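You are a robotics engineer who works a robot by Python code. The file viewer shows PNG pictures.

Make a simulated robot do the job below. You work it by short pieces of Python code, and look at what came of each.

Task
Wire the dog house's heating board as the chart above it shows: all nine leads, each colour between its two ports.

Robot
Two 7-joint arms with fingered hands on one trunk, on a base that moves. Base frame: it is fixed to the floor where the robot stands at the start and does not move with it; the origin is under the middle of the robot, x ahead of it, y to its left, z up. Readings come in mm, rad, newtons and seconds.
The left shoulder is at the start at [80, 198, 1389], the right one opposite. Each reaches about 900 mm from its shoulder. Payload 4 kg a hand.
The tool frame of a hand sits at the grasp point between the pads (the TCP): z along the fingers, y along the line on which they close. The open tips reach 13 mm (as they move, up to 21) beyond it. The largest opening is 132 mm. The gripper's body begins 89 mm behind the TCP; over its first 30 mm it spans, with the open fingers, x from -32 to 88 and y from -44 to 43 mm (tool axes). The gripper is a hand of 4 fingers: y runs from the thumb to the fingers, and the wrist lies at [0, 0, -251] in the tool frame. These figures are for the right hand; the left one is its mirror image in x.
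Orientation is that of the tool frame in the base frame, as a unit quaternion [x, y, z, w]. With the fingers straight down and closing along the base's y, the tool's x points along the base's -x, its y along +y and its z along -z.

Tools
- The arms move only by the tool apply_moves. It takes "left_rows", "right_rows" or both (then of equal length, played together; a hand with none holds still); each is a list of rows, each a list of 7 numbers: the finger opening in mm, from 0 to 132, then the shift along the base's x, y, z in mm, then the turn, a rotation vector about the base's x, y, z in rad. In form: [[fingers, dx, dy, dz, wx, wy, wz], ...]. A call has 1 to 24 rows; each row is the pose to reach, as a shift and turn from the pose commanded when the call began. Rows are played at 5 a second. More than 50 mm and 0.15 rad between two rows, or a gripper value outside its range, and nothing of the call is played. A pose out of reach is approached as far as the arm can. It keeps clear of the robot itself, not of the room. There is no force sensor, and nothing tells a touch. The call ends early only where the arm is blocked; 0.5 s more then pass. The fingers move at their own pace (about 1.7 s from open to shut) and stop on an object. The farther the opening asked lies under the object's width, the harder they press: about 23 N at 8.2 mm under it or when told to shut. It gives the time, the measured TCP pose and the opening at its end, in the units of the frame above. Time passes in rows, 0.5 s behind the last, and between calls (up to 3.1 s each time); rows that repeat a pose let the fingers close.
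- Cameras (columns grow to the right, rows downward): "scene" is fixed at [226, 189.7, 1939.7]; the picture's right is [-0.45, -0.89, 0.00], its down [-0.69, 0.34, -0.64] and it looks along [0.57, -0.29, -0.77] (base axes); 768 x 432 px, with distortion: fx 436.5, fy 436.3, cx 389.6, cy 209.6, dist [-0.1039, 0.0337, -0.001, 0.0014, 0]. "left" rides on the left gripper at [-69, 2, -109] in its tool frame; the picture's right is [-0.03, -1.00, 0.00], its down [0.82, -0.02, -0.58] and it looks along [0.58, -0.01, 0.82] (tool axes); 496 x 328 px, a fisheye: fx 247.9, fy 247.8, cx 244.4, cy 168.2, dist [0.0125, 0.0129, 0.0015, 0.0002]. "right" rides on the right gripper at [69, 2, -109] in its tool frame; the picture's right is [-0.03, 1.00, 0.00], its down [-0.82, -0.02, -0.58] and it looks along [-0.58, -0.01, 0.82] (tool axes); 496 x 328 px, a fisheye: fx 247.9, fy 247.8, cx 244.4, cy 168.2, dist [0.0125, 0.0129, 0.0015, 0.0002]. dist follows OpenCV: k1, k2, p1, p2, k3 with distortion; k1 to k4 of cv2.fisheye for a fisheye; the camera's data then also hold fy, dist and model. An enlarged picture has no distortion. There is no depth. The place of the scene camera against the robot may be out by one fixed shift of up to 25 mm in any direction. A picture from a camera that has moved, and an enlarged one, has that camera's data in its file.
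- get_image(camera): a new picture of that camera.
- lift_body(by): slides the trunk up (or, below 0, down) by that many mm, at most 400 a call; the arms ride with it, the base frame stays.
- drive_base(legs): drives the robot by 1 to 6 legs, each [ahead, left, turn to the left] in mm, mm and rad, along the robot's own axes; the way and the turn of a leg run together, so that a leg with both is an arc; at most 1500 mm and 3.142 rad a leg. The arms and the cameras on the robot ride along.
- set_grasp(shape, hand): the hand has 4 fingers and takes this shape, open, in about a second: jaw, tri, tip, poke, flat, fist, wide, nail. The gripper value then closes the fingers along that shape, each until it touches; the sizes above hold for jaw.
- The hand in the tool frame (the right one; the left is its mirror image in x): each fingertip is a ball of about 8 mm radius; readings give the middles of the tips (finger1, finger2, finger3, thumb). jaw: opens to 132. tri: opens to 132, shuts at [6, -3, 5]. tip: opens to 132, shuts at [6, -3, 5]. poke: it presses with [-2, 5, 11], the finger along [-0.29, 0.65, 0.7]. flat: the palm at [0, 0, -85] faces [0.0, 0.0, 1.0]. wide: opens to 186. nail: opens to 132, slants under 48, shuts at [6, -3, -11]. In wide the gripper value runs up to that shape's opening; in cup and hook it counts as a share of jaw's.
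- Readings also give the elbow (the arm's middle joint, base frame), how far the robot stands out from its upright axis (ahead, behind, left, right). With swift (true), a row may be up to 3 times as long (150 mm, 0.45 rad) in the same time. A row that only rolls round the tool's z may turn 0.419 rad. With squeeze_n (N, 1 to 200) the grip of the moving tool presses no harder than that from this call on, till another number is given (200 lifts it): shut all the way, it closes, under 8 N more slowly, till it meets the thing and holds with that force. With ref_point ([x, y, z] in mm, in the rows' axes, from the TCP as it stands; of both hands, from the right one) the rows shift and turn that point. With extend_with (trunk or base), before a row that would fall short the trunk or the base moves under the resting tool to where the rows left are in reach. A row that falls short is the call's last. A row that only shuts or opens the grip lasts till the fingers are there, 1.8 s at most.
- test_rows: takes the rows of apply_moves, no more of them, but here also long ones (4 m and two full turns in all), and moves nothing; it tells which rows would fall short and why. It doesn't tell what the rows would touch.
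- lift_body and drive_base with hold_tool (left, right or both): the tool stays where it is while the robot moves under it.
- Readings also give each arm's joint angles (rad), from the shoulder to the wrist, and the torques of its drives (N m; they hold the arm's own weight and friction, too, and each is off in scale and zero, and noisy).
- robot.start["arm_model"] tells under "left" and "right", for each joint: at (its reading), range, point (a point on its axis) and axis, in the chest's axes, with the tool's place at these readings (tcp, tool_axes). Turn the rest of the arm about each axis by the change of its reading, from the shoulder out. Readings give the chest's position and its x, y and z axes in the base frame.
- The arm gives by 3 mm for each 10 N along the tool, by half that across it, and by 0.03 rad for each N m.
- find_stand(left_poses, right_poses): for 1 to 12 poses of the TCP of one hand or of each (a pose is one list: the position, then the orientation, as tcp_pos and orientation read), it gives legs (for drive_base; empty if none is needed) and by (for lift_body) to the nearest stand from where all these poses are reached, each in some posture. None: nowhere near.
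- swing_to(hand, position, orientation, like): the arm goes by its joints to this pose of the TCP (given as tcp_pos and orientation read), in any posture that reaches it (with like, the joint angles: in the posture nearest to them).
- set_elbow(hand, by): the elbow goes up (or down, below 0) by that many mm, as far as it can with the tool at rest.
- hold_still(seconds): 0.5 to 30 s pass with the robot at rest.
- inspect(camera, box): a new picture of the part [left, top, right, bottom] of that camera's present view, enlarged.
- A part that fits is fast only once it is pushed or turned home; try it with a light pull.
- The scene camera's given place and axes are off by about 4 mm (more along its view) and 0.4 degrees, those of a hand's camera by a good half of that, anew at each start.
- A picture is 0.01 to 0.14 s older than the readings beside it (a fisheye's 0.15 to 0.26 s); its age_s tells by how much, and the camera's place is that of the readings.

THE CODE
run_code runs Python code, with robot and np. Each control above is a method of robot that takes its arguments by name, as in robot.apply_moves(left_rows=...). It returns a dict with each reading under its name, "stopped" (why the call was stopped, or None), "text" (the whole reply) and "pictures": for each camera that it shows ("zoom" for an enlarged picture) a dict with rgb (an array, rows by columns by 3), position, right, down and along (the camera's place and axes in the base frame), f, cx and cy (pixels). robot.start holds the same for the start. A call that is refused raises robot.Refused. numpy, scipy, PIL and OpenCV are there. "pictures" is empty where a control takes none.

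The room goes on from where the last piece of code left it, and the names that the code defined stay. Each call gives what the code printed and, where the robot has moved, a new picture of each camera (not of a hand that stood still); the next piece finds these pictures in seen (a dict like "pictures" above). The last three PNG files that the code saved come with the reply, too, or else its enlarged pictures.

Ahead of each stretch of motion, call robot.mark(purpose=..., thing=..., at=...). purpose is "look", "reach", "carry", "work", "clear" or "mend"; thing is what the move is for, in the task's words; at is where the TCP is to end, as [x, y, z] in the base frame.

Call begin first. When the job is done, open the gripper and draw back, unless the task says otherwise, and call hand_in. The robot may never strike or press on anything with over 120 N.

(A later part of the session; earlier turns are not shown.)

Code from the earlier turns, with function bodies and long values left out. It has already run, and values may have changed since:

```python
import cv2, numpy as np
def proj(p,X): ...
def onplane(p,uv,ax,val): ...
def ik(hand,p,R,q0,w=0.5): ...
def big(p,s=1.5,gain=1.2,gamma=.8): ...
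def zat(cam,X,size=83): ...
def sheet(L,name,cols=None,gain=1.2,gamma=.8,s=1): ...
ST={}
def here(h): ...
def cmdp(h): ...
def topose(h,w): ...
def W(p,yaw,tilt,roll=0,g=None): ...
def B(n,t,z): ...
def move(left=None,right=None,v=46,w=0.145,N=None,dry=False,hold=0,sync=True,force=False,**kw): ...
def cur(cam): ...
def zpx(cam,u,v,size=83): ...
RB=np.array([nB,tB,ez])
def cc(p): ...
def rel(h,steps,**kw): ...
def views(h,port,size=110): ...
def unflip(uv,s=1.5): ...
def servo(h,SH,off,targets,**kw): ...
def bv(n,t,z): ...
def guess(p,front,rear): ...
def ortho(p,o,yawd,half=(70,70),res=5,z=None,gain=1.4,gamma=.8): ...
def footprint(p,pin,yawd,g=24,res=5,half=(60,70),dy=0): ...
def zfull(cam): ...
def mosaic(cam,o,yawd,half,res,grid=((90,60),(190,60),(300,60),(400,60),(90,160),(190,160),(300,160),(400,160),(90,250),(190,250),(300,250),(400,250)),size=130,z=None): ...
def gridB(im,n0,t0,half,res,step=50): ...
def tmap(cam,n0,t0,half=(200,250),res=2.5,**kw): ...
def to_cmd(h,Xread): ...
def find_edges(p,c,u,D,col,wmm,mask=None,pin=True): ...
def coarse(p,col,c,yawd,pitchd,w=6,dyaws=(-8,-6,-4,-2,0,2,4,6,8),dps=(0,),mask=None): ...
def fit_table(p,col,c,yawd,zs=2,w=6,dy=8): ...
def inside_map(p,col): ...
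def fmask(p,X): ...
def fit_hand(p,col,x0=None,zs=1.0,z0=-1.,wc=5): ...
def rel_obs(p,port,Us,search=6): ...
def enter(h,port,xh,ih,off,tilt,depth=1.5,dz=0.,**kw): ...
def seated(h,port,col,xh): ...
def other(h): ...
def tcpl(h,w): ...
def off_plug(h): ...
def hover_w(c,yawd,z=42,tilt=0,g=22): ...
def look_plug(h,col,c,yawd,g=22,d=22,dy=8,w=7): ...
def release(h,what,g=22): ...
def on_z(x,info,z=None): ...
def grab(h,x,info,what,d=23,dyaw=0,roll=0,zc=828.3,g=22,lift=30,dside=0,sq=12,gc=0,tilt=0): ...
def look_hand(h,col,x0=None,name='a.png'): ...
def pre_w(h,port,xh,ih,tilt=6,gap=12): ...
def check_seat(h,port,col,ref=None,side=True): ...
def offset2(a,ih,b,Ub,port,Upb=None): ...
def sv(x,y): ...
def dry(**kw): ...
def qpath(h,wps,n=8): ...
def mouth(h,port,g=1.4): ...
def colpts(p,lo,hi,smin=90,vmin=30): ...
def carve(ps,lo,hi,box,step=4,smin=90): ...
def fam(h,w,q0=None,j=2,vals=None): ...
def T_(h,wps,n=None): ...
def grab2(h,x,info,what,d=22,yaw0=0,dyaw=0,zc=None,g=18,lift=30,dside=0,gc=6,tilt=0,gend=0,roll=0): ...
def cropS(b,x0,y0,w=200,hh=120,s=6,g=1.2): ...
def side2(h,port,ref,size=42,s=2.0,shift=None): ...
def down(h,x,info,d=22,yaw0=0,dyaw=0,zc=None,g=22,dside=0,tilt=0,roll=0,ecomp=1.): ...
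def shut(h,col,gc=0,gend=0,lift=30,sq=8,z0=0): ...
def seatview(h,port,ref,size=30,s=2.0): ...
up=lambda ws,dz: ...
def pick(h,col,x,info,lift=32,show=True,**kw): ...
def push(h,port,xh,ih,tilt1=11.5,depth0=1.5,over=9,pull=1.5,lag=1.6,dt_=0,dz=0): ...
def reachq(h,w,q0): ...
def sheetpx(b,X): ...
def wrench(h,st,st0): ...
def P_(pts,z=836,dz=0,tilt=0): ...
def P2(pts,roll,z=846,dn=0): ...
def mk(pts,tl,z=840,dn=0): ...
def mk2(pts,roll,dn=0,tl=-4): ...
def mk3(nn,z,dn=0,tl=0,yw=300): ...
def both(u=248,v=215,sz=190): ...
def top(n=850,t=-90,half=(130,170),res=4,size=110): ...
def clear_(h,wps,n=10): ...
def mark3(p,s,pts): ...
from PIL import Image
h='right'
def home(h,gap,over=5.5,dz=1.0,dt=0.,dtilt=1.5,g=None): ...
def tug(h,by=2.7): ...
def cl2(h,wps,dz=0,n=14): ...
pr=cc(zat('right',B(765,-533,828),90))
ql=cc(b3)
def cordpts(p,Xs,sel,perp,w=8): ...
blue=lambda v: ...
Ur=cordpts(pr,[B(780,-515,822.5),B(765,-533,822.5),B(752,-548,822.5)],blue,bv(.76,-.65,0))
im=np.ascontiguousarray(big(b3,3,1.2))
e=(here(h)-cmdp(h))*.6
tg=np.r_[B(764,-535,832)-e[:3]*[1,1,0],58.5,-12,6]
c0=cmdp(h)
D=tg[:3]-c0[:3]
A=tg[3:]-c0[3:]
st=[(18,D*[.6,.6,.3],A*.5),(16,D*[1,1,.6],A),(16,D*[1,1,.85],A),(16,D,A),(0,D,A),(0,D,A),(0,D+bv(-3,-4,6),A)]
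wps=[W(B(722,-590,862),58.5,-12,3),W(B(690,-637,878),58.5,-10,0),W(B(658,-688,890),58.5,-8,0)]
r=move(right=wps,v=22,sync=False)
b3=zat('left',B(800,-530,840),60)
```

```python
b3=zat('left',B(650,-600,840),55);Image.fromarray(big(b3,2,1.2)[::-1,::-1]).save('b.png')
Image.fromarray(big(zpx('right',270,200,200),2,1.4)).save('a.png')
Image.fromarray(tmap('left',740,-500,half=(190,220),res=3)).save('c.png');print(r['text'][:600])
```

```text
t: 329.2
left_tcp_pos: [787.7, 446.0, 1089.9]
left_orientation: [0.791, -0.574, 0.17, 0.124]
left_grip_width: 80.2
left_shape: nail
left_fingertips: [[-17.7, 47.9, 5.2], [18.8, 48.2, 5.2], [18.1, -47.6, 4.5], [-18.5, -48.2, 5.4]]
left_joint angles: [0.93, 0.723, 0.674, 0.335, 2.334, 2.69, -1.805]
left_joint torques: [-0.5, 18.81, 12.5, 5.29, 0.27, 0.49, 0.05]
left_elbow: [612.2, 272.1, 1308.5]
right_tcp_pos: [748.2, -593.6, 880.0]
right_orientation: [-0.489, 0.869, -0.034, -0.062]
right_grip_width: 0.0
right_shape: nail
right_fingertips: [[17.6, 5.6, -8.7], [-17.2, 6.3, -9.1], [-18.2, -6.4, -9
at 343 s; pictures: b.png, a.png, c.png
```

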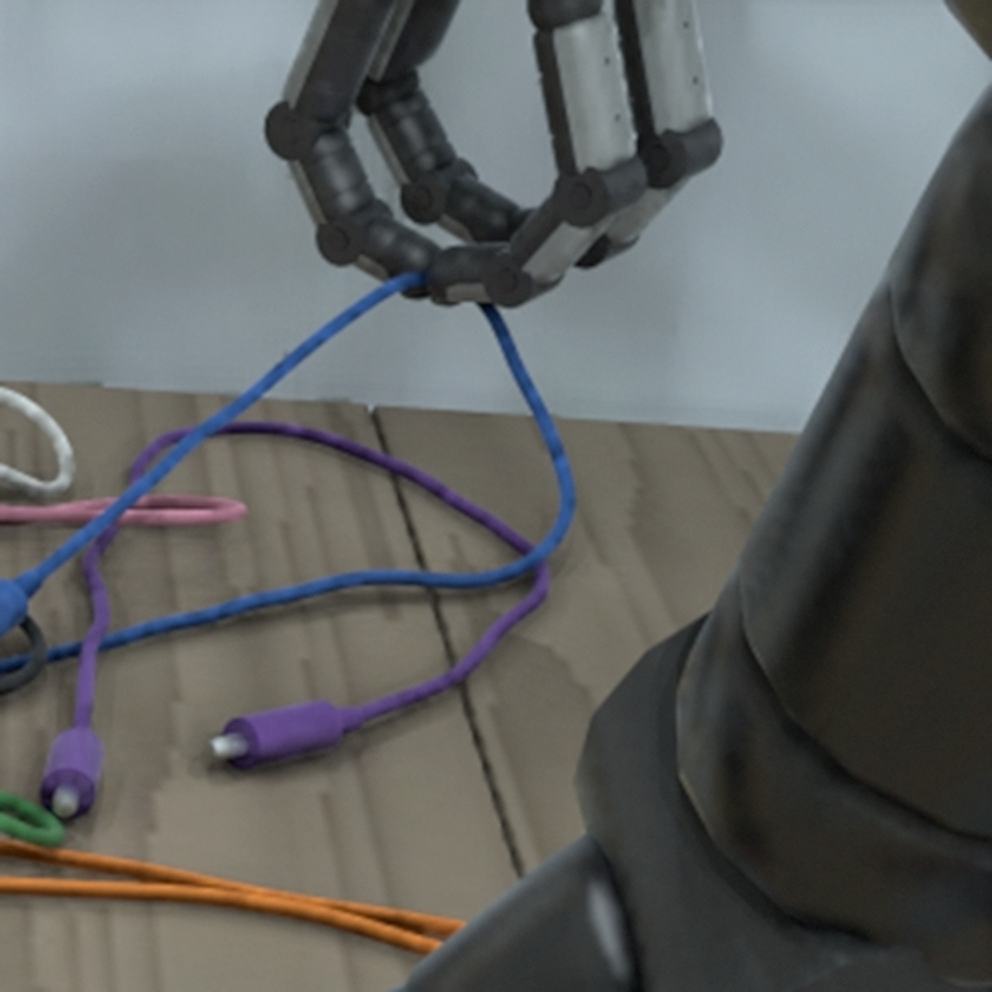

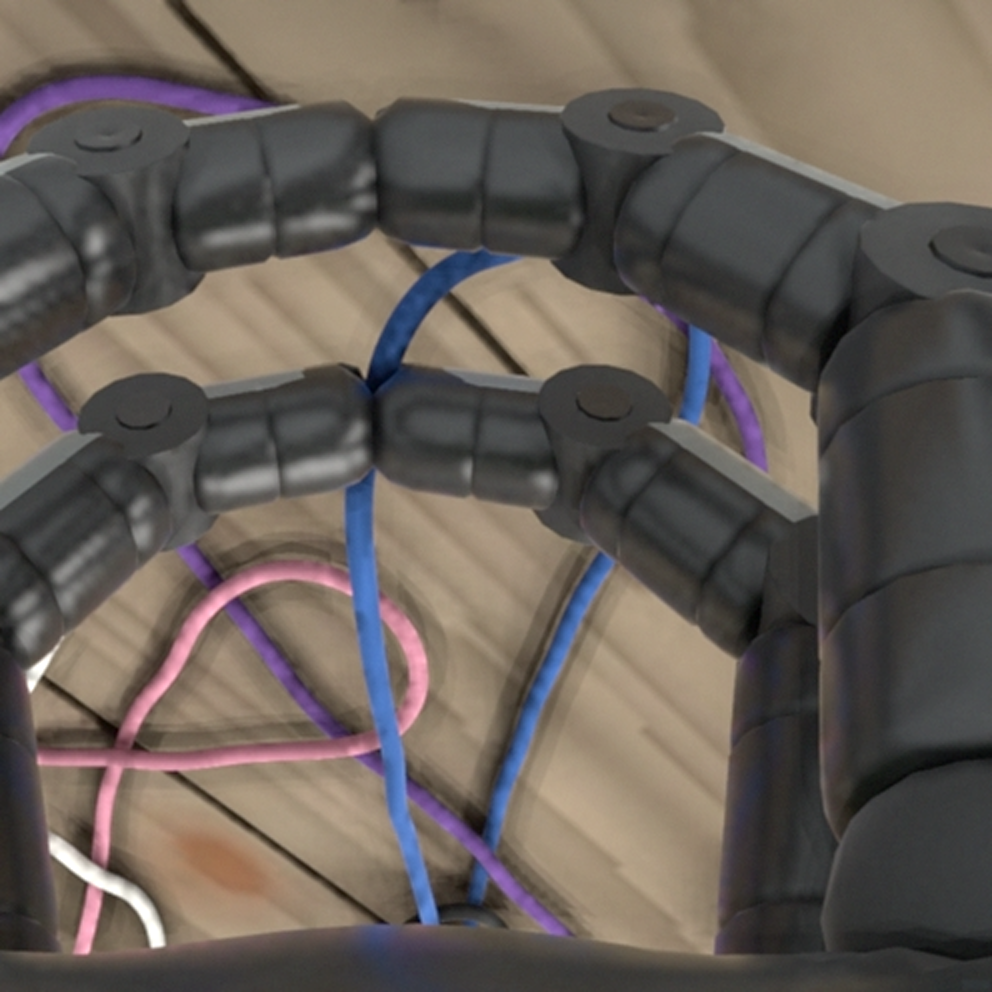

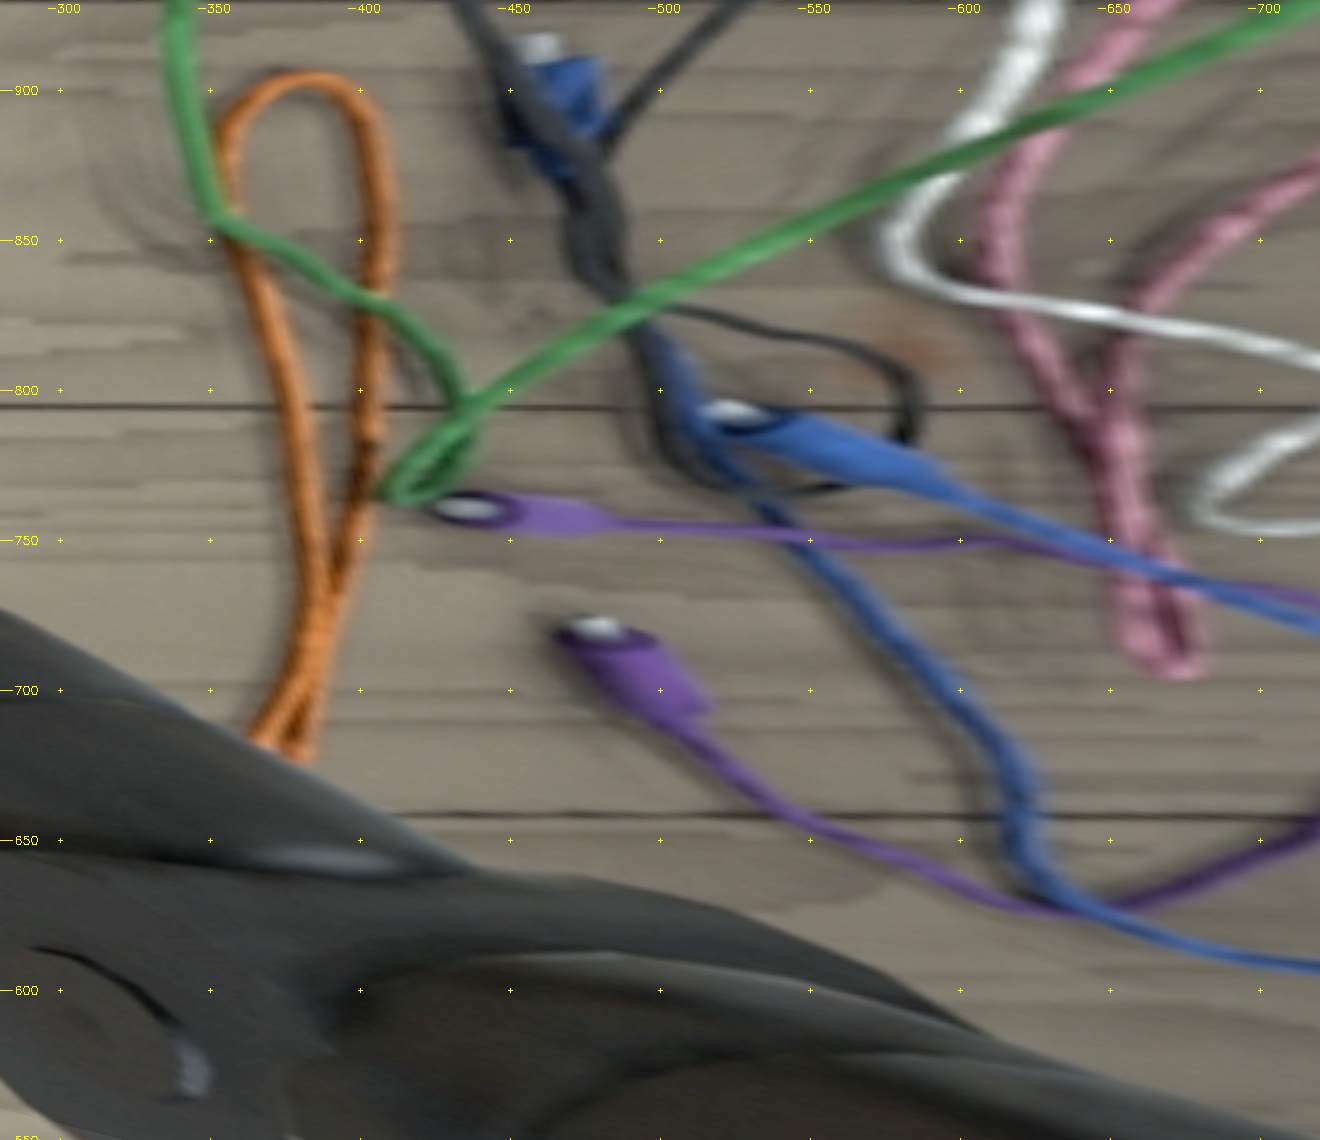

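```python
wps=[W(B(685,-705,940),50,-16,0),W(B(712,-620,990),30,-24,0),W(B(712,-450,995),15,-26,0),W(B(700,-260,985),15,-20,0)]
print(T_(h,wps),T_(h,up(wps,20)));cl2(h,wps,0,12)
wps2=[W(B(690,-100,940),20,-10,0),W(B(660,60,880),25,0,0)]
print(T_(h,wps+wps2));cl2(h,wps+wps2,0,6)
```

```text
right hand would fall short: row 7, 8, 9, 10, 11, 12, 13, 14 (row 7: the arm would meet the robot's body; short by 38.0 mm and 0.07 rad; another posture of the arm reaches the last pose; with extend_with the robot looks for a place from which the rows are in r right hand would fall short: row 6, 7, 8, 9, 10, 11, 12, 13, 14 (row 6: the arm would meet the robot's body; short by 9.0 mm and 0.017 rad; another posture of the arm reaches the last pose; with extend_with the robot looks for a place from which the rows are i
[ 679. -703.  926.] d423 j2 -0.59 j3 1.13 j4 1.16 j5 2.19 j6 2.09 j7 -0.71 e0 el[ 488. -461. 1163.]
[ 691. -699.  955.] d420 j2 -0.58 j3 1.21 j4 1.09 j5 2.01 j6 2.26 j7 -0.64 e0 el[ 500. -469. 1175.]
[ 701. -668.  976.] d413 j2 -0.61 j3 1.33 j4 1.03 j5 1.84 j6 2.46 j7 -0.55 e0 el[ 506. -467. 1188.]
[ 711. -627.  989.] d408 j2 -0.66 j3 1.45 j4 0.94 j5 1.70 j6 2.66 j7 -0.47 e0 el[ 509. -463. 1204.]
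[ 715. -582.  992.] d404 j2 -0.72 j3 1.54 j4 0.88 j5 1.63 j6 2.80 j7 -0.37 e0 el[ 507. -457. 1214.]
[ 715. -537.  994.] d397 j2 -0.79 j3 1.64 j4 0.81 j5 1.67 j6 2.84 j7 -0.18 e1 el[ 500. -452. 1226.]
[ 714. -492.  995.] d388 j2 -0.85 j3 1.64 j4 0.87 j5 1.75 j6 2.84 j7 0.02 e10 el[ 488. -447. 1225.]
[ 712. -446.  995.] d384 j2 -0.88 j3 1.64 j4 0.90 j5 1.82 j6 2.84 j7 0.20 e14 el[ 483. -445. 1225.]
[ 710. -399.  994.] d385 j2 -0.87 j3 1.64 j4 0.89 j5 1.90 j6 2.84 j7 0.37 e12 el[ 485. -443. 1225.]
[ 707. -353.  992.] d392 j2 -0.83 j3 1.64 j4 0.85 j5 1.96 j6 2.84 j7 0.52 e4 el[ 493. -438. 1225.]
[ 704. -306.  989.] d399 j2 -0.75 j3 1.57 j4 0.87 j5 2.01 j6 2.84 j7 0.68 e0 el[ 501. -431. 1217.]
[ 700. -260.  985.] d409 j2 -0.64 j3 1.42 j4 0.97 j5 2.06 j6 2.83 j7 0.84 e0 el[ 508. -421. 1200.]
right hand would fall short: row 7, 8, 9, 10, 11, 12, 13, 14, 15, 16, 17, 18, 19, 20, 21 (row 7: the arm would meet the robot's body; short by 45.0 mm and 0.087 rad; another posture of the arm reaches the last pose; with extend_with the robot looks for a place
[ 704. -660.  980.] d411 j2 -0.64 j3 1.39 j4 0.98 j5 1.82 j6 2.48 j7 -0.51 e0 el[ 507. -467. 1196.]
[ 715. -518.  994.] d393 j2 -0.82 j3 1.64 j4 0.84 j5 1.70 j6 2.84 j7 -0.09 e6 el[ 495. -449. 1226.]
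[ 708. -370.  993.] d388 j2 -0.85 j3 1.64 j4 0.87 j5 1.94 j6 2.84 j7 0.47 e7 el[ 488. -441. 1225.]
[ 698. -221.  979.] d424 j2 -0.49 j3 1.23 j4 1.06 j5 2.06 j6 2.83 j7 0.94 e0 el[ 518. -407. 1180.]
[687. -78. 933.] d507 j2 -0.05 j3 0.78 j4 0.99 j5 2.40 j6 2.32 j7 1.55 e0 el[ 541. -334. 1161.]
[660.  60. 880.] d611 j2 0.52 j3 0.30 j4 0.63 j5 2.61 j6 1.74 j7 2.00 e0 el[ 546. -227. 1194.]
at 346 s; pictures: scene
```

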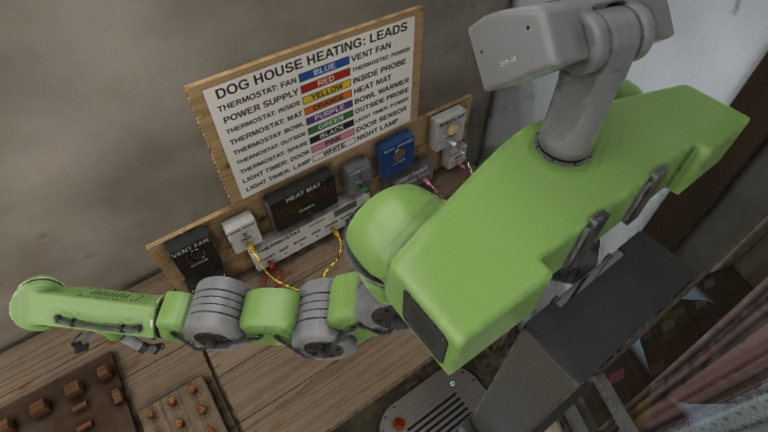

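```python
def j2at(h,w,dz=0,dn=0):
    q=np.array(ST[h+'_joint angles']);Rc=np.array(ST['chest axes']);c=np.array(ST['chest position'])+[0,0,dz]+bv(dn,0,0)
    T,R=topose(h,w)
    for _ in range(2): q,e=ik(h,Rc@(T-c),Rc@R,q,.5)
    return q,e
for z in (880,930,980):
    for tl in (-15,0,15,30):
        print(z,tl,[ '%.2f'%j2at(h,W(B(n,-470,z),20,tl)[0])[0][1] for n in (700,730,760,790,820)])
print(np.round(ST['right_joint angles'],2))
```

```text
880 -15 ['-0.70', '-0.59', '-0.47', '-0.35', '-0.22']
880 0 ['-0.87', '-0.77', '-0.67', '-0.56', '-0.45']
880 15 ['-1.02', '-0.93', '-0.84', '-0.74', '-0.64']
880 30 ['-0.60', '-0.50', '-0.41', '-0.32', '-0.24']
930 -15 ['-0.79', '-0.68', '-0.56', '-0.43', '-0.30']
930 0 ['-0.91', '-0.82', '-0.71', '-0.61', '-0.49']
930 15 ['-1.07', '-0.97', '-0.88', '-0.78', '-0.68']
930 30 ['-0.60', '-0.51', '-0.42', '-0.33', '-0.24']
980 -15 ['-0.94', '-0.82', '-0.69', '-0.54', '-0.39']
980 0 ['-0.96', '-0.86', '-0.76', '-0.65', '-0.53']
980 15 ['-1.09', '-0.99', '-0.90', '-0.80', '-0.70']
980 30 ['-0.67', '-0.53', '-0.41', '-0.52', '-0.60']
[ 0.86 -0.65  1.05  1.21  2.38  1.94 -0.8 ]
at 346 s; pictures: none, as the robot has not moved
```

```python
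def path(n,z,tl): return [W(B(690,-705,min(z,930)),50,min(tl,-8),0),W(B(n-10,-625,z),35,tl,0),W(B(n,-460,z),20,tl,0),W(B(n-15,-280,z),20,tl*.7,0)]
for n,z,tl in [(720,900,-15),(740,930,-15),(740,930,-5),(760,950,-12),(770,970,-12),(790,990,-12),(760,930,0),(720,930,-15)]:
    p=path(n,z,tl);print(n,z,tl,'|',T_(h,p)[:100],'|',T_(h,up(p,22))[:100])
```

```text
720 900 -15 | every row is in reach | every row is in reach
740 930 -15 | every row is in reach | every row is in reach
740 930 -5 | every row is in reach | every row is in reach
760 950 -12 | every row is in reach | every row is in reach
770 970 -12 | every row is in reach | every row is in reach
790 990 -12 | every row is in reach | every row is in reach
760 930 0 | every row is in reach | every row is in reach
720 930 -15 | every row is in reach | every row is in reach
at 349 s; pictures: scene
```

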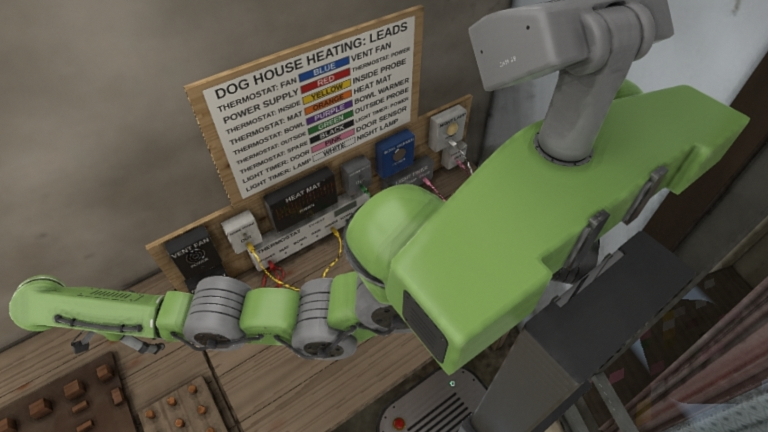

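```python
wps=[W(B(688,-728,945),52,-10,0),W(B(732,-630,948),35,-13,0),W(B(744,-460,945),20,-13,0),W(B(722,-270,950),20,-10,0)]
print(T_(h,wps),T_(h,up(wps,20)))
robot.mark(purpose='carry',thing='blue lead, to the clear part of the table',at=tcpl(h,W(B(670,40,870),20,0)[0]))
r=move(right=wps,v=30,sync=False);print(r['stopped'],r['right_joint torques'],r['right_joint angles'])
cur('right');cur('left');b3=zat('left',B(750,-420,870),85);Image.fromarray(big(b3,2.4,1.2)[::-1,::-1]).save('b.png')
Image.fromarray(tmap('right',790,-400,half=(170,220),res=3.2)).save('a.png')
```

```text
every row is in reach every row is in reach
right n 20 at [ 755.44 -154.95  949.4    20.11  -10.02    0.03] err [ 0.1  -1.18 -0.6   0.11 -0.02  0.03] grip 0.0
None [0.03, 6.88, 12.46, 7.57, 0.09, 0.08, 0.0] [-0.592, -0.501, 0.93, 1.396, 2.129, 2.625, 0.901]
at 363 s; pictures: scene, right, b.png, a.png
```

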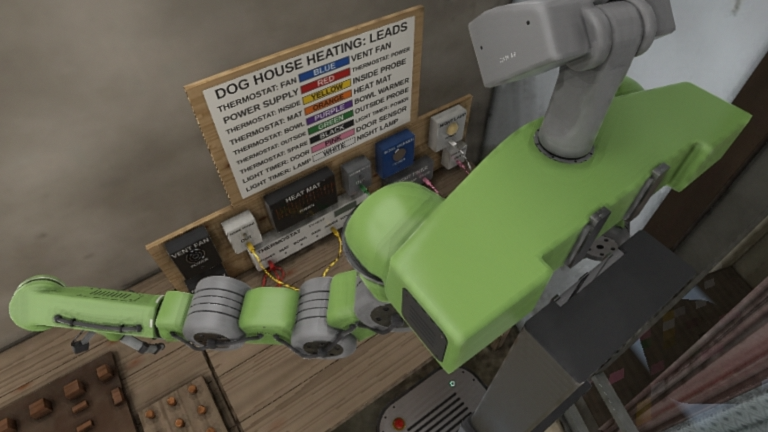

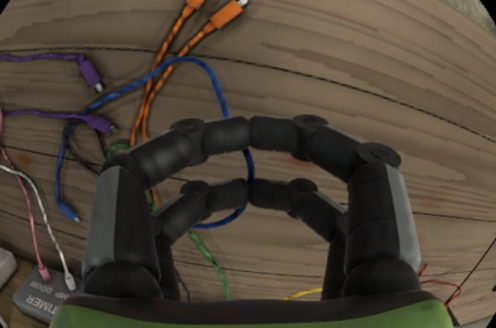

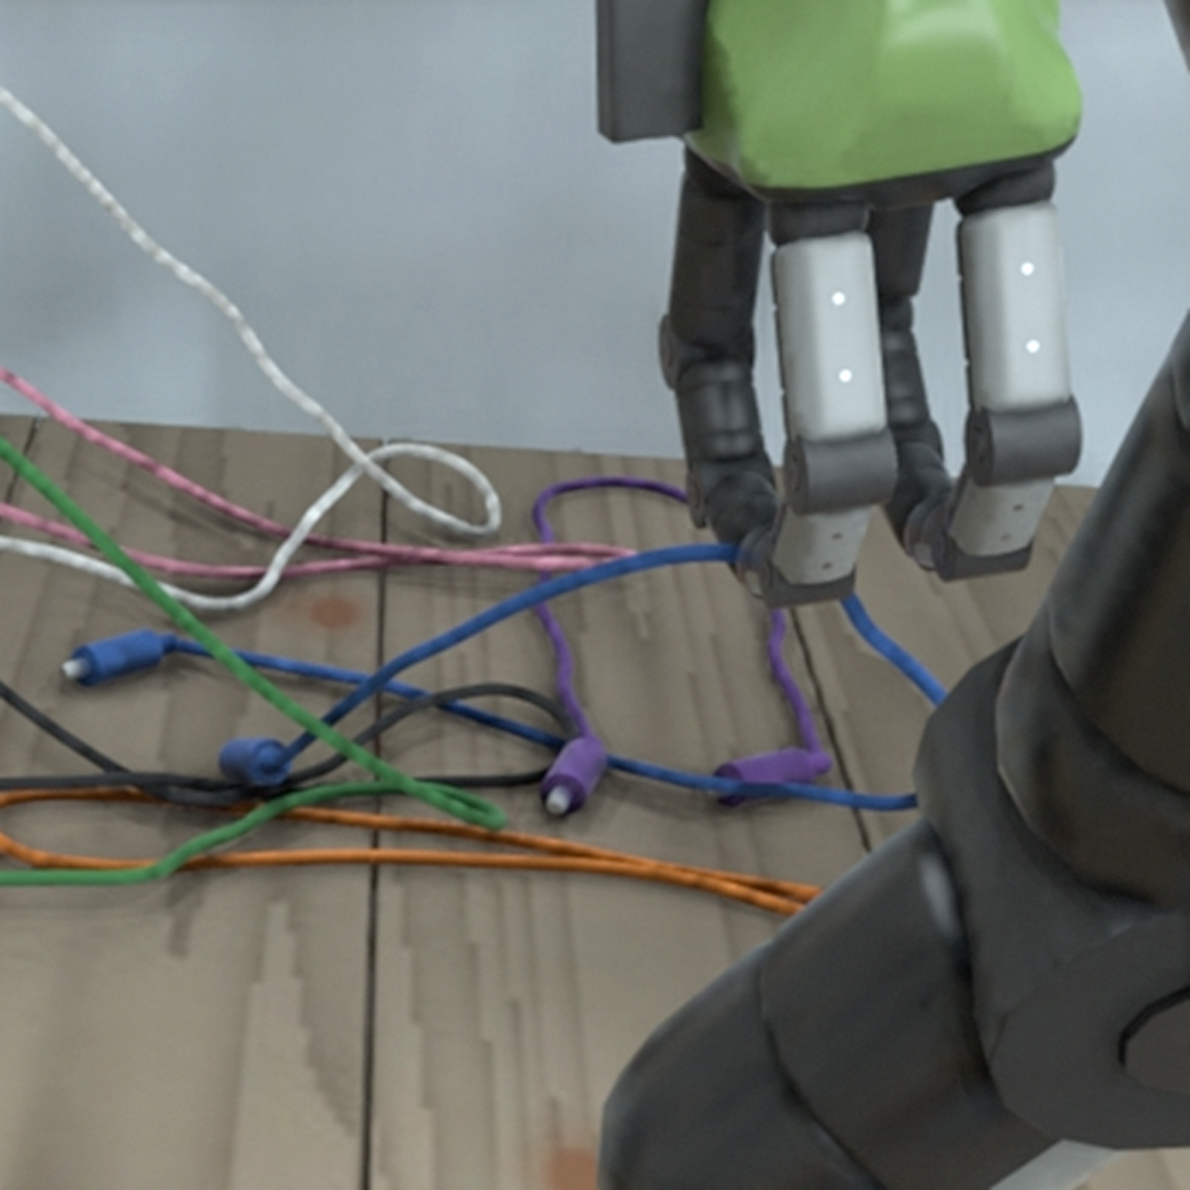

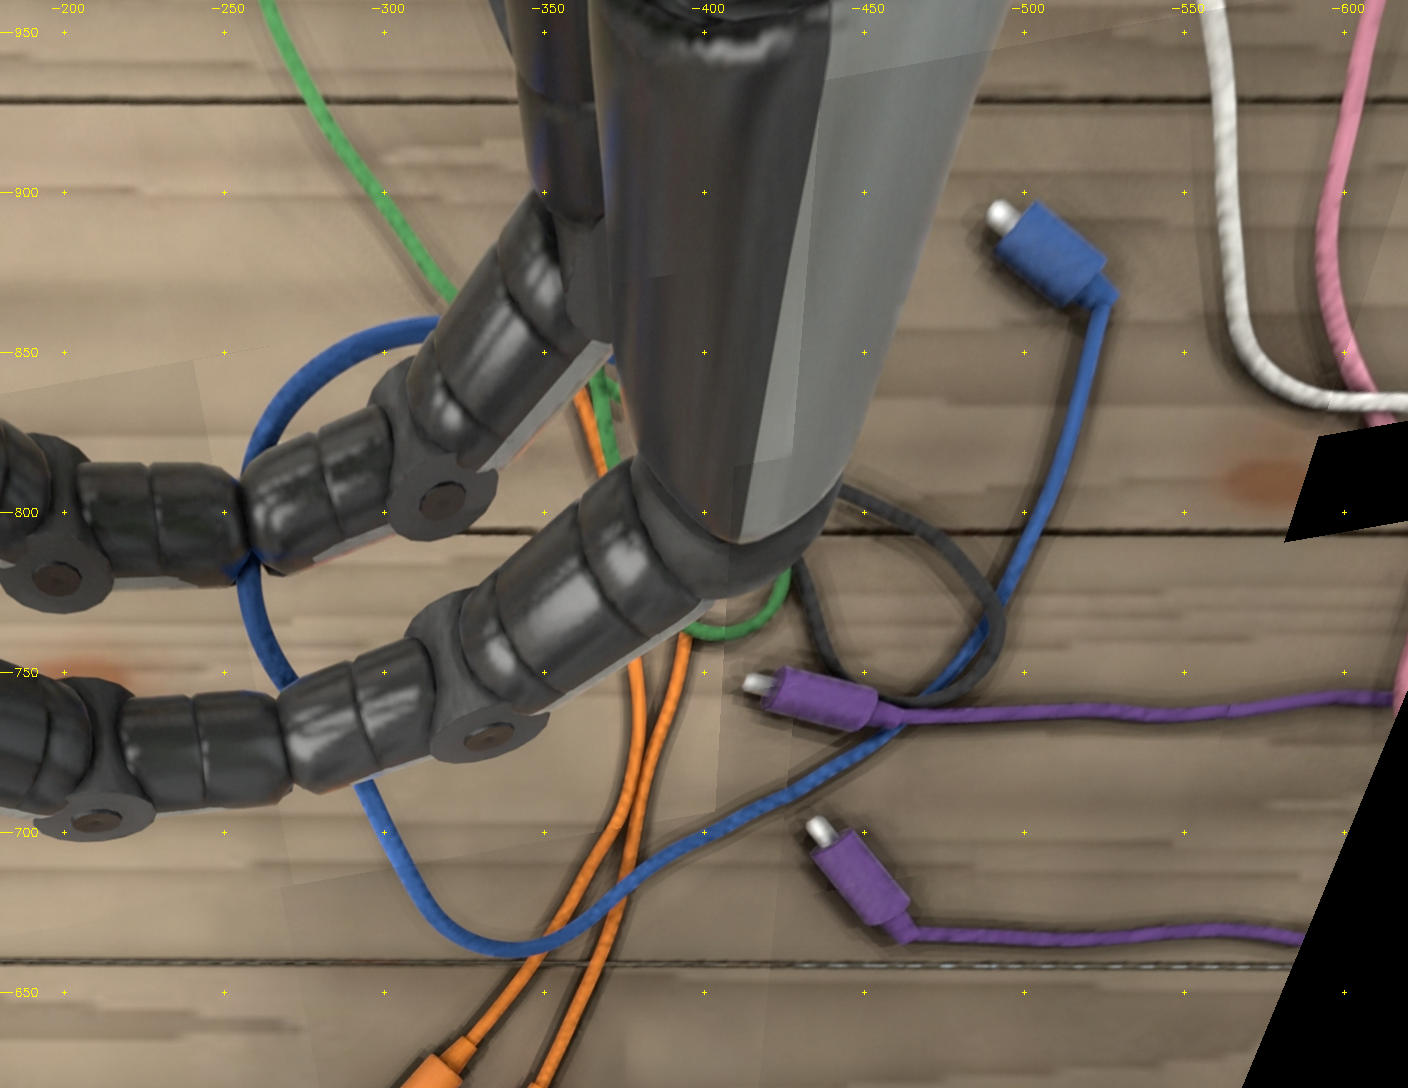

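```python
wps=[W(B(680,-190,955),20,-8,0),W(B(650,-90,955),20,-4,0)]
wps2=[W(B(632,20,945),22,0,0),W(B(620,105,930),25,0,0)]
print(T_(h,wps),T_(h,up(wps,20)),T_(h,wps+wps2));cl2(h,wps+wps2,0,5)
r=move(right=wps,v=26,sync=False);print(r['stopped'],r['right_joint torques'],r['right_joint angles'])
cur('right');cur('left');b3=zat('left',B(750,-380,860),85);Image.fromarray(big(b3,2.4,1.2)[::-1,::-1]).save('b.png')
Image.fromarray(tmap('right',760,-320,half=(170,240),res=3)).save('a.png')
```

```text
every row is in reach every row is in reach every row is in reach
[ 685. -201.  955.] d413 j2 -0.41 j3 0.84 j4 1.43 j5 2.16 j6 2.61 j7 1.16 e0 el[ 495. -419. 1142.]
[ 659. -127.  955.] d442 j2 -0.23 j3 0.72 j4 1.39 j5 2.22 j6 2.52 j7 1.43 e0 el[ 508. -384. 1139.]
[642. -50. 953.] d488 j2 -0.00 j3 0.59 j4 1.26 j5 2.28 j6 2.38 j7 1.66 e0 el[ 518. -332. 1146.]
[631.  28. 944.] d549 j2 0.29 j3 0.41 j4 1.05 j5 2.38 j6 2.17 j7 1.86 e0 el[ 524. -270. 1167.]
[620. 105. 930.] d619 j2 0.70 j3 0.14 j4 0.69 j5 2.56 j6 1.85 j7 2.04 e0 el[ 531. -195. 1220.]
right n 9 at [655.4   12.3  953.34  20.18  -4.22  -0.18] err [-0.68 -0.45 -1.66  0.18 -0.22 -0.18] grip 0.0
None [1.16, 11.0, 13.27, 8.04, 0.16, -0.03, 0.03] [-1.117, -0.115, 0.625, 1.374, 2.224, 2.494, 1.525]
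at 375 s; pictures: scene, right, b.png, a.png
```

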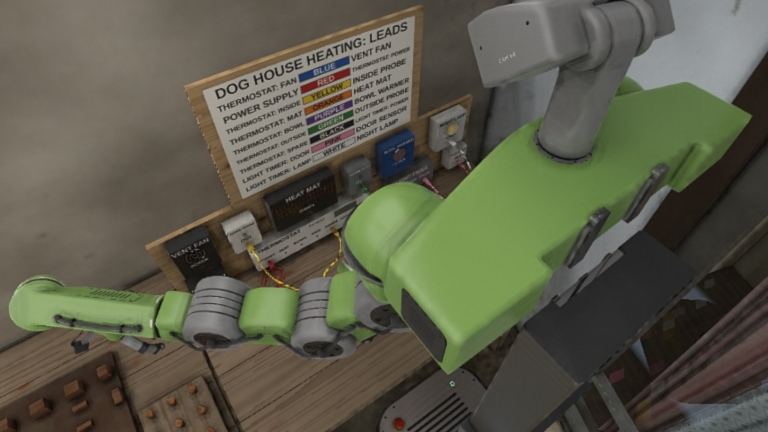

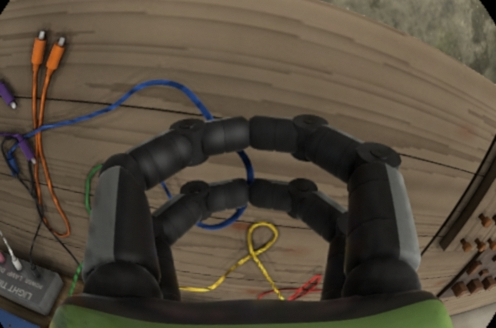

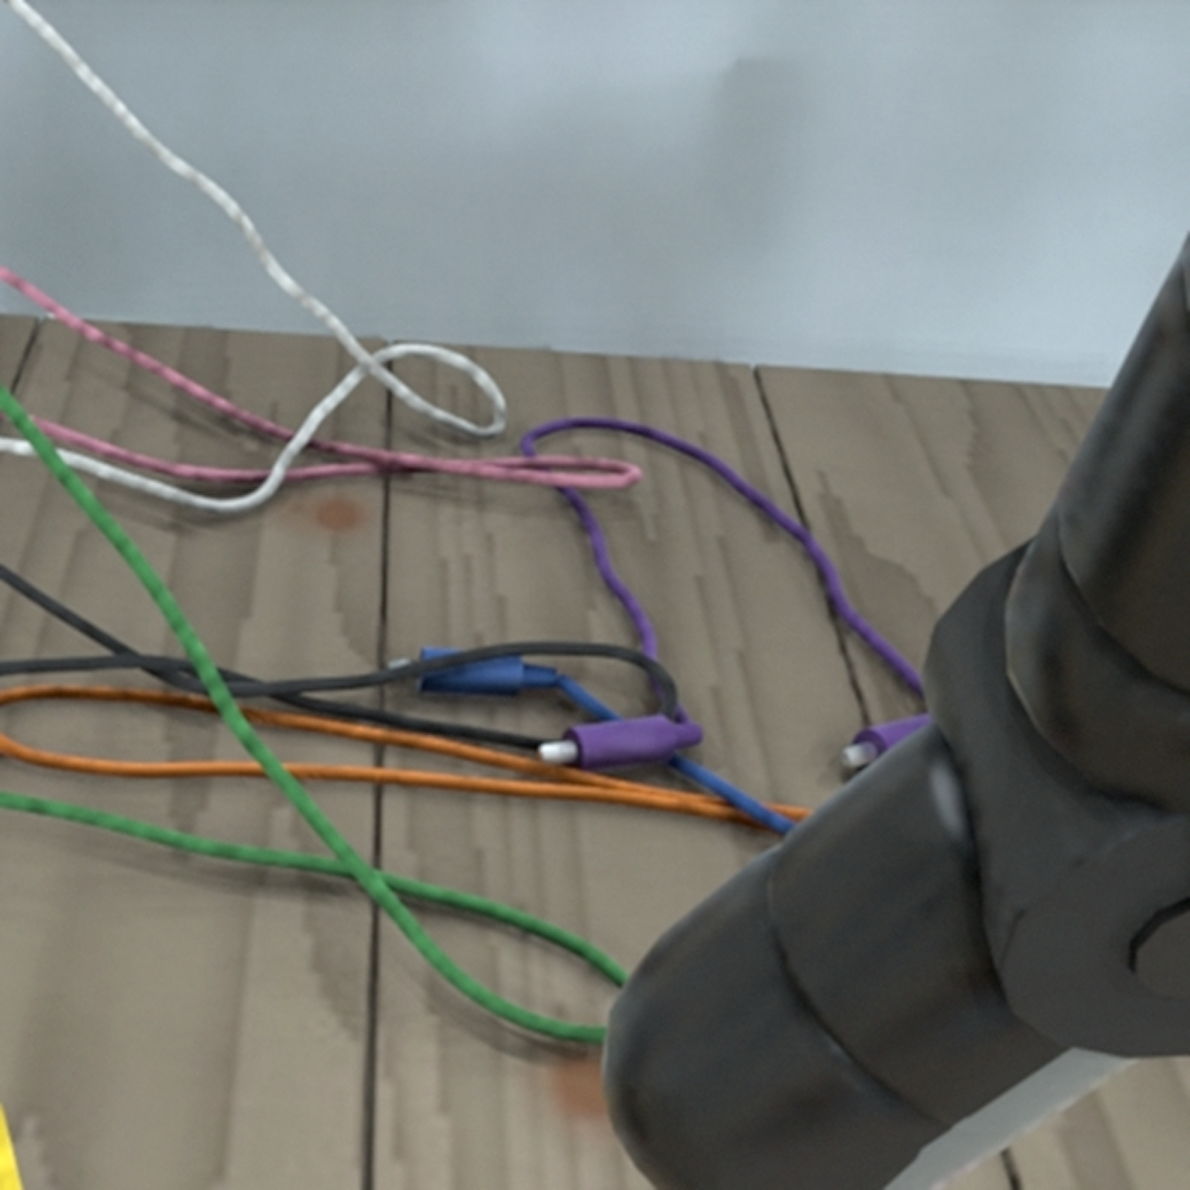

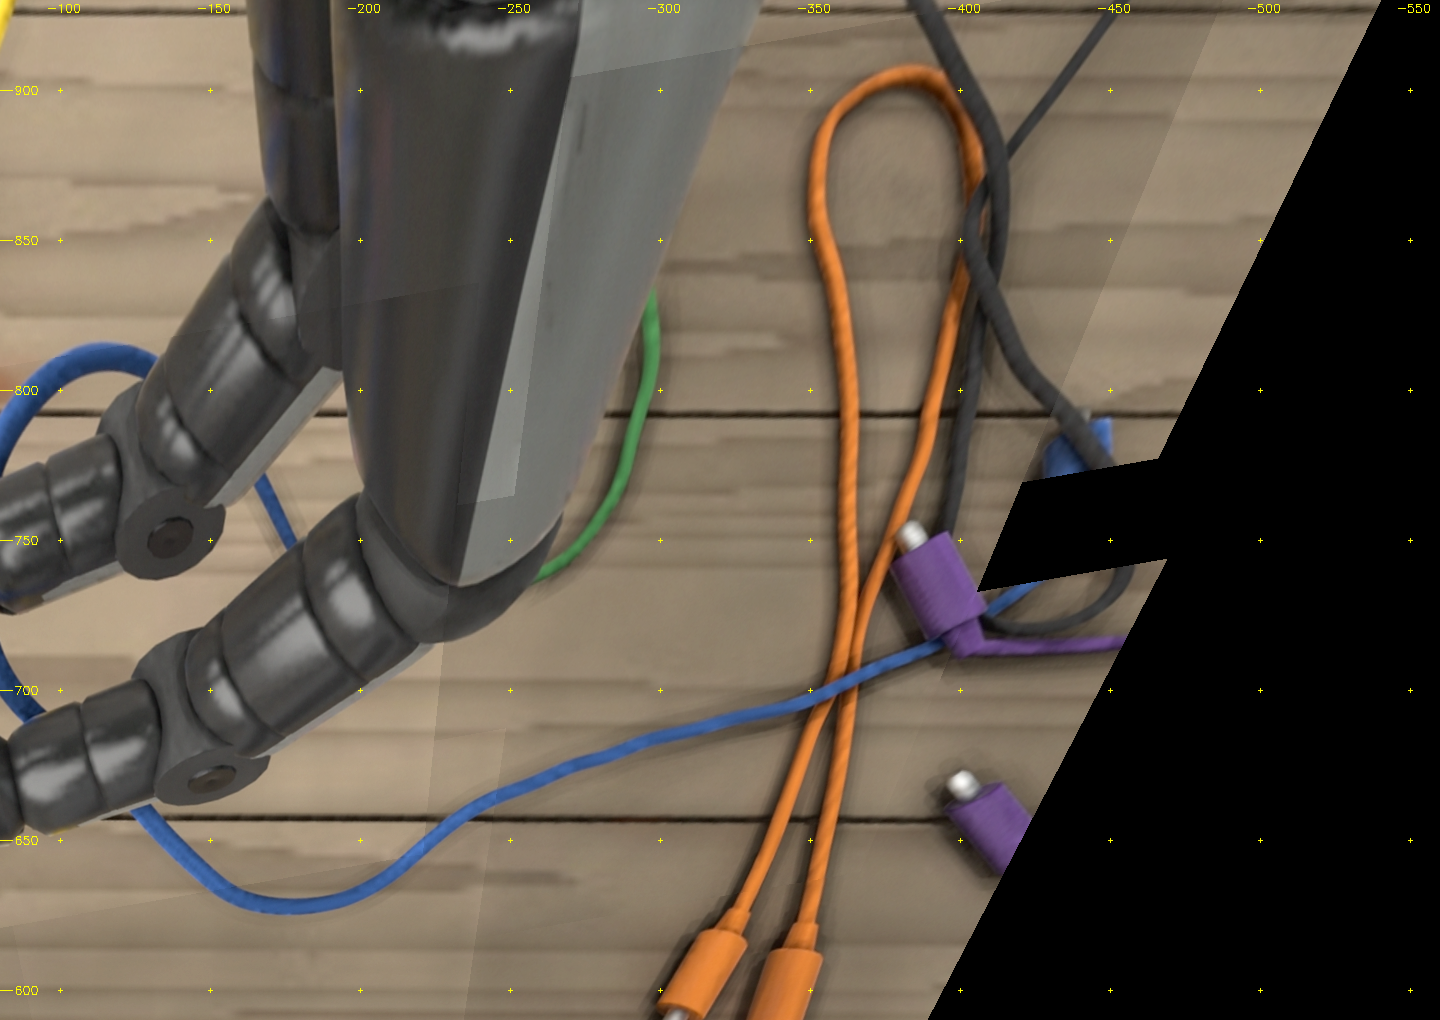

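```python
Image.fromarray(big(zpx('right',150,190,150),2,1.4)).save('a.png')
b3=zat('left',B(720,-200,860),110);Image.fromarray(big(b3,2,1.2)[::-1,::-1]).save('b.png')
b3=zat('left',B(740,-420,835),35);Image.fromarray(big(b3,2,1.2)[::-1,::-1]).save('c.png')
```

```text
at 379 s; pictures: a.png, b.png, c.png
```

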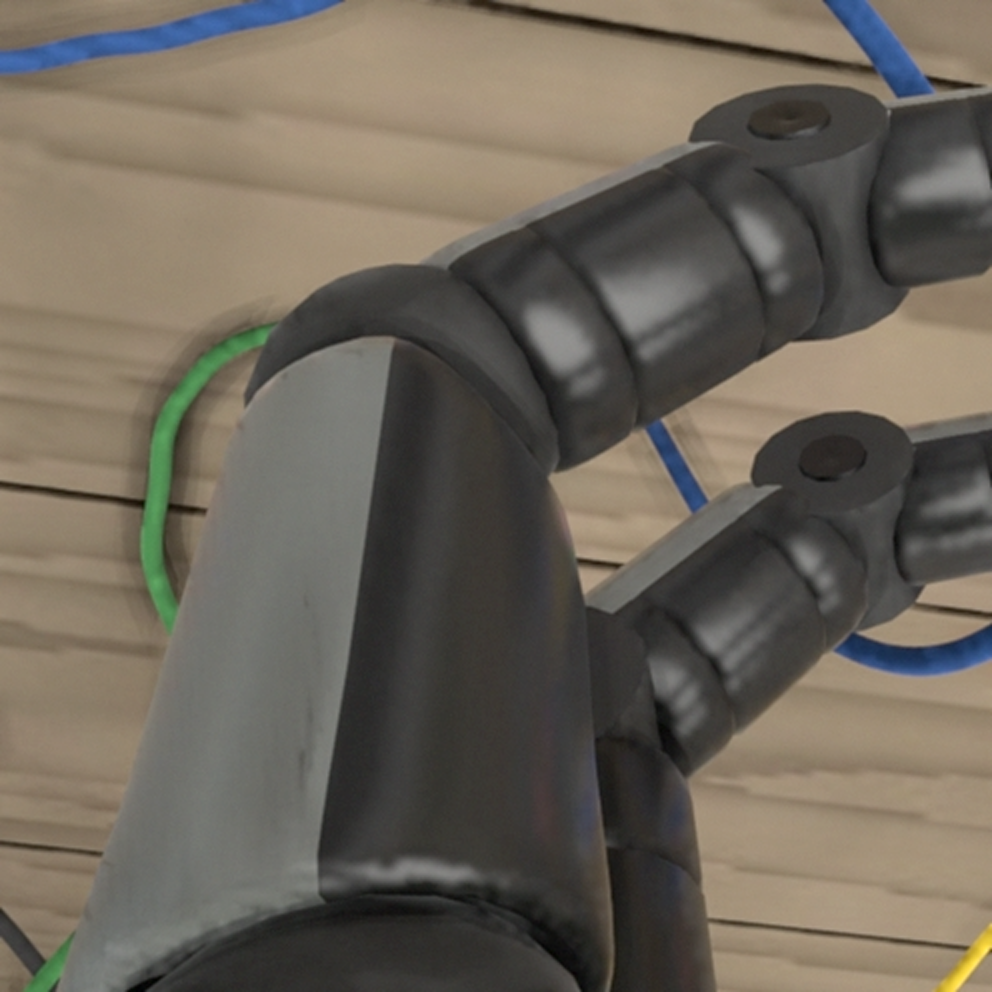

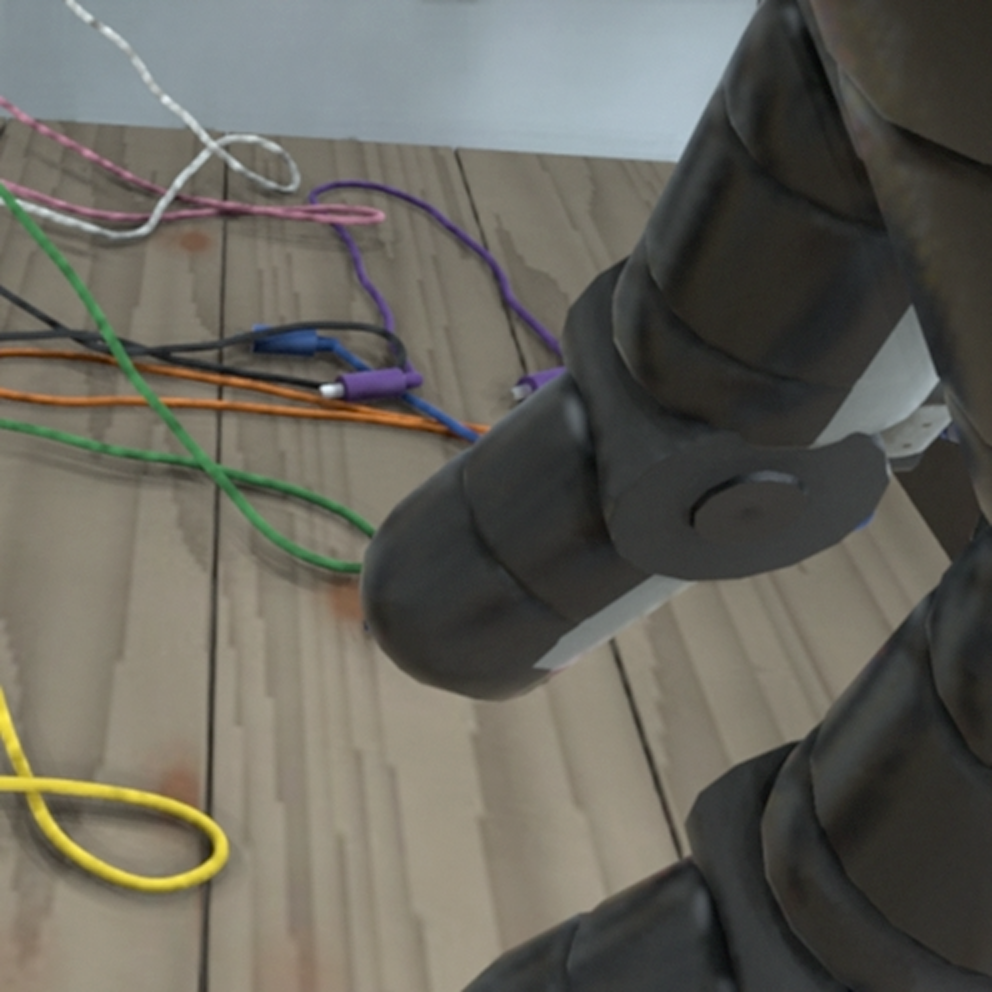

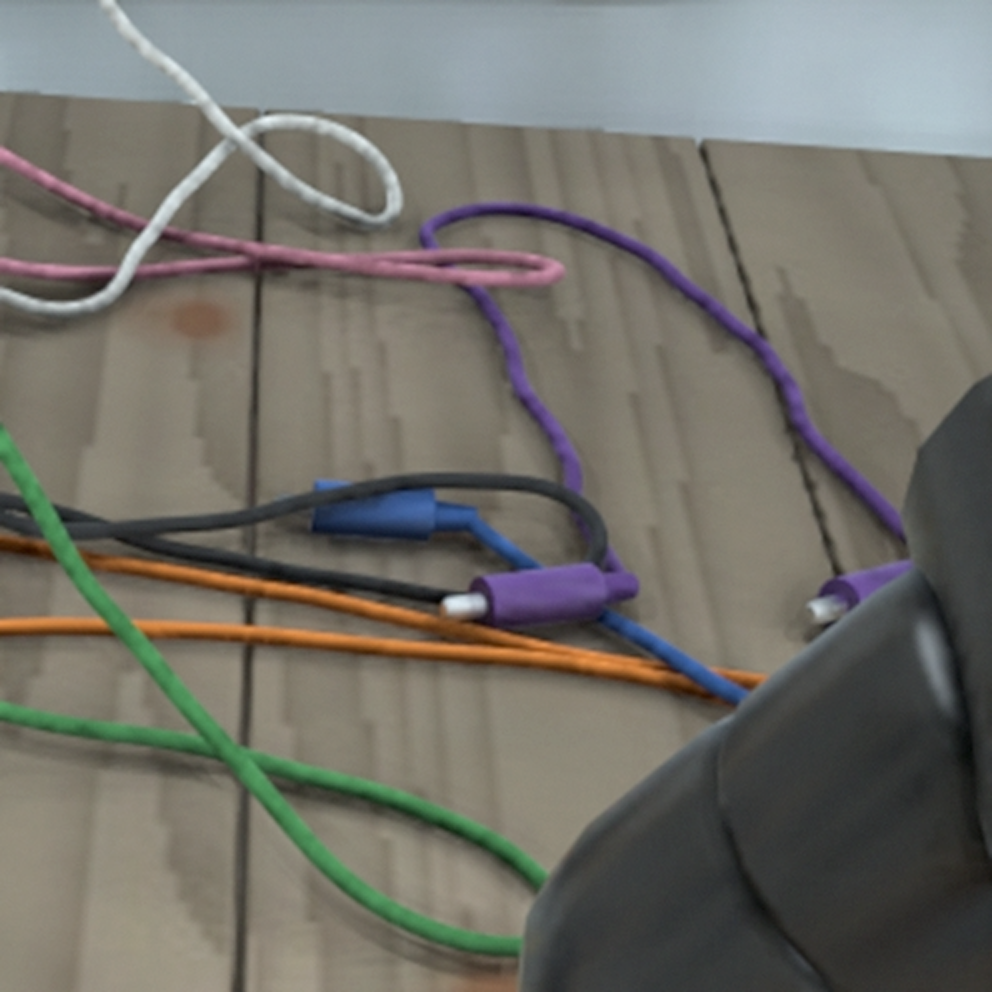

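```python
st0=dict(ST)
r=move(right=[W(B(632,20,950),22,0,0)],v=20,sync=False);print(r['stopped'],r['right_joint torques'],wrench(h,ST,st0))
cur('right');cur('left');b3=zat('left',B(750,-340,850),85);Image.fromarray(big(b3,2,1.2)[::-1,::-1]).save('b.png')
Image.fromarray(tmap('right',740,-250,half=(160,260),res=3)).save('a.png')
```

```text
right n 7 at [620.08 117.87 948.89  22.01  -0.02  -0.11] err [-1.01 -0.71 -1.11  0.01 -0.02 -0.11] grip 0.0
None [0.78, 16.16, 14.5, 8.33, 0.07, -0.08, -0.01] (array([0.04, 0.46, 3.48]), array([-0.33,  3.24, -0.46, -0.9 , -0.06,  0.06, -0.03]))
at 390 s; pictures: scene, right, b.png, a.png
```

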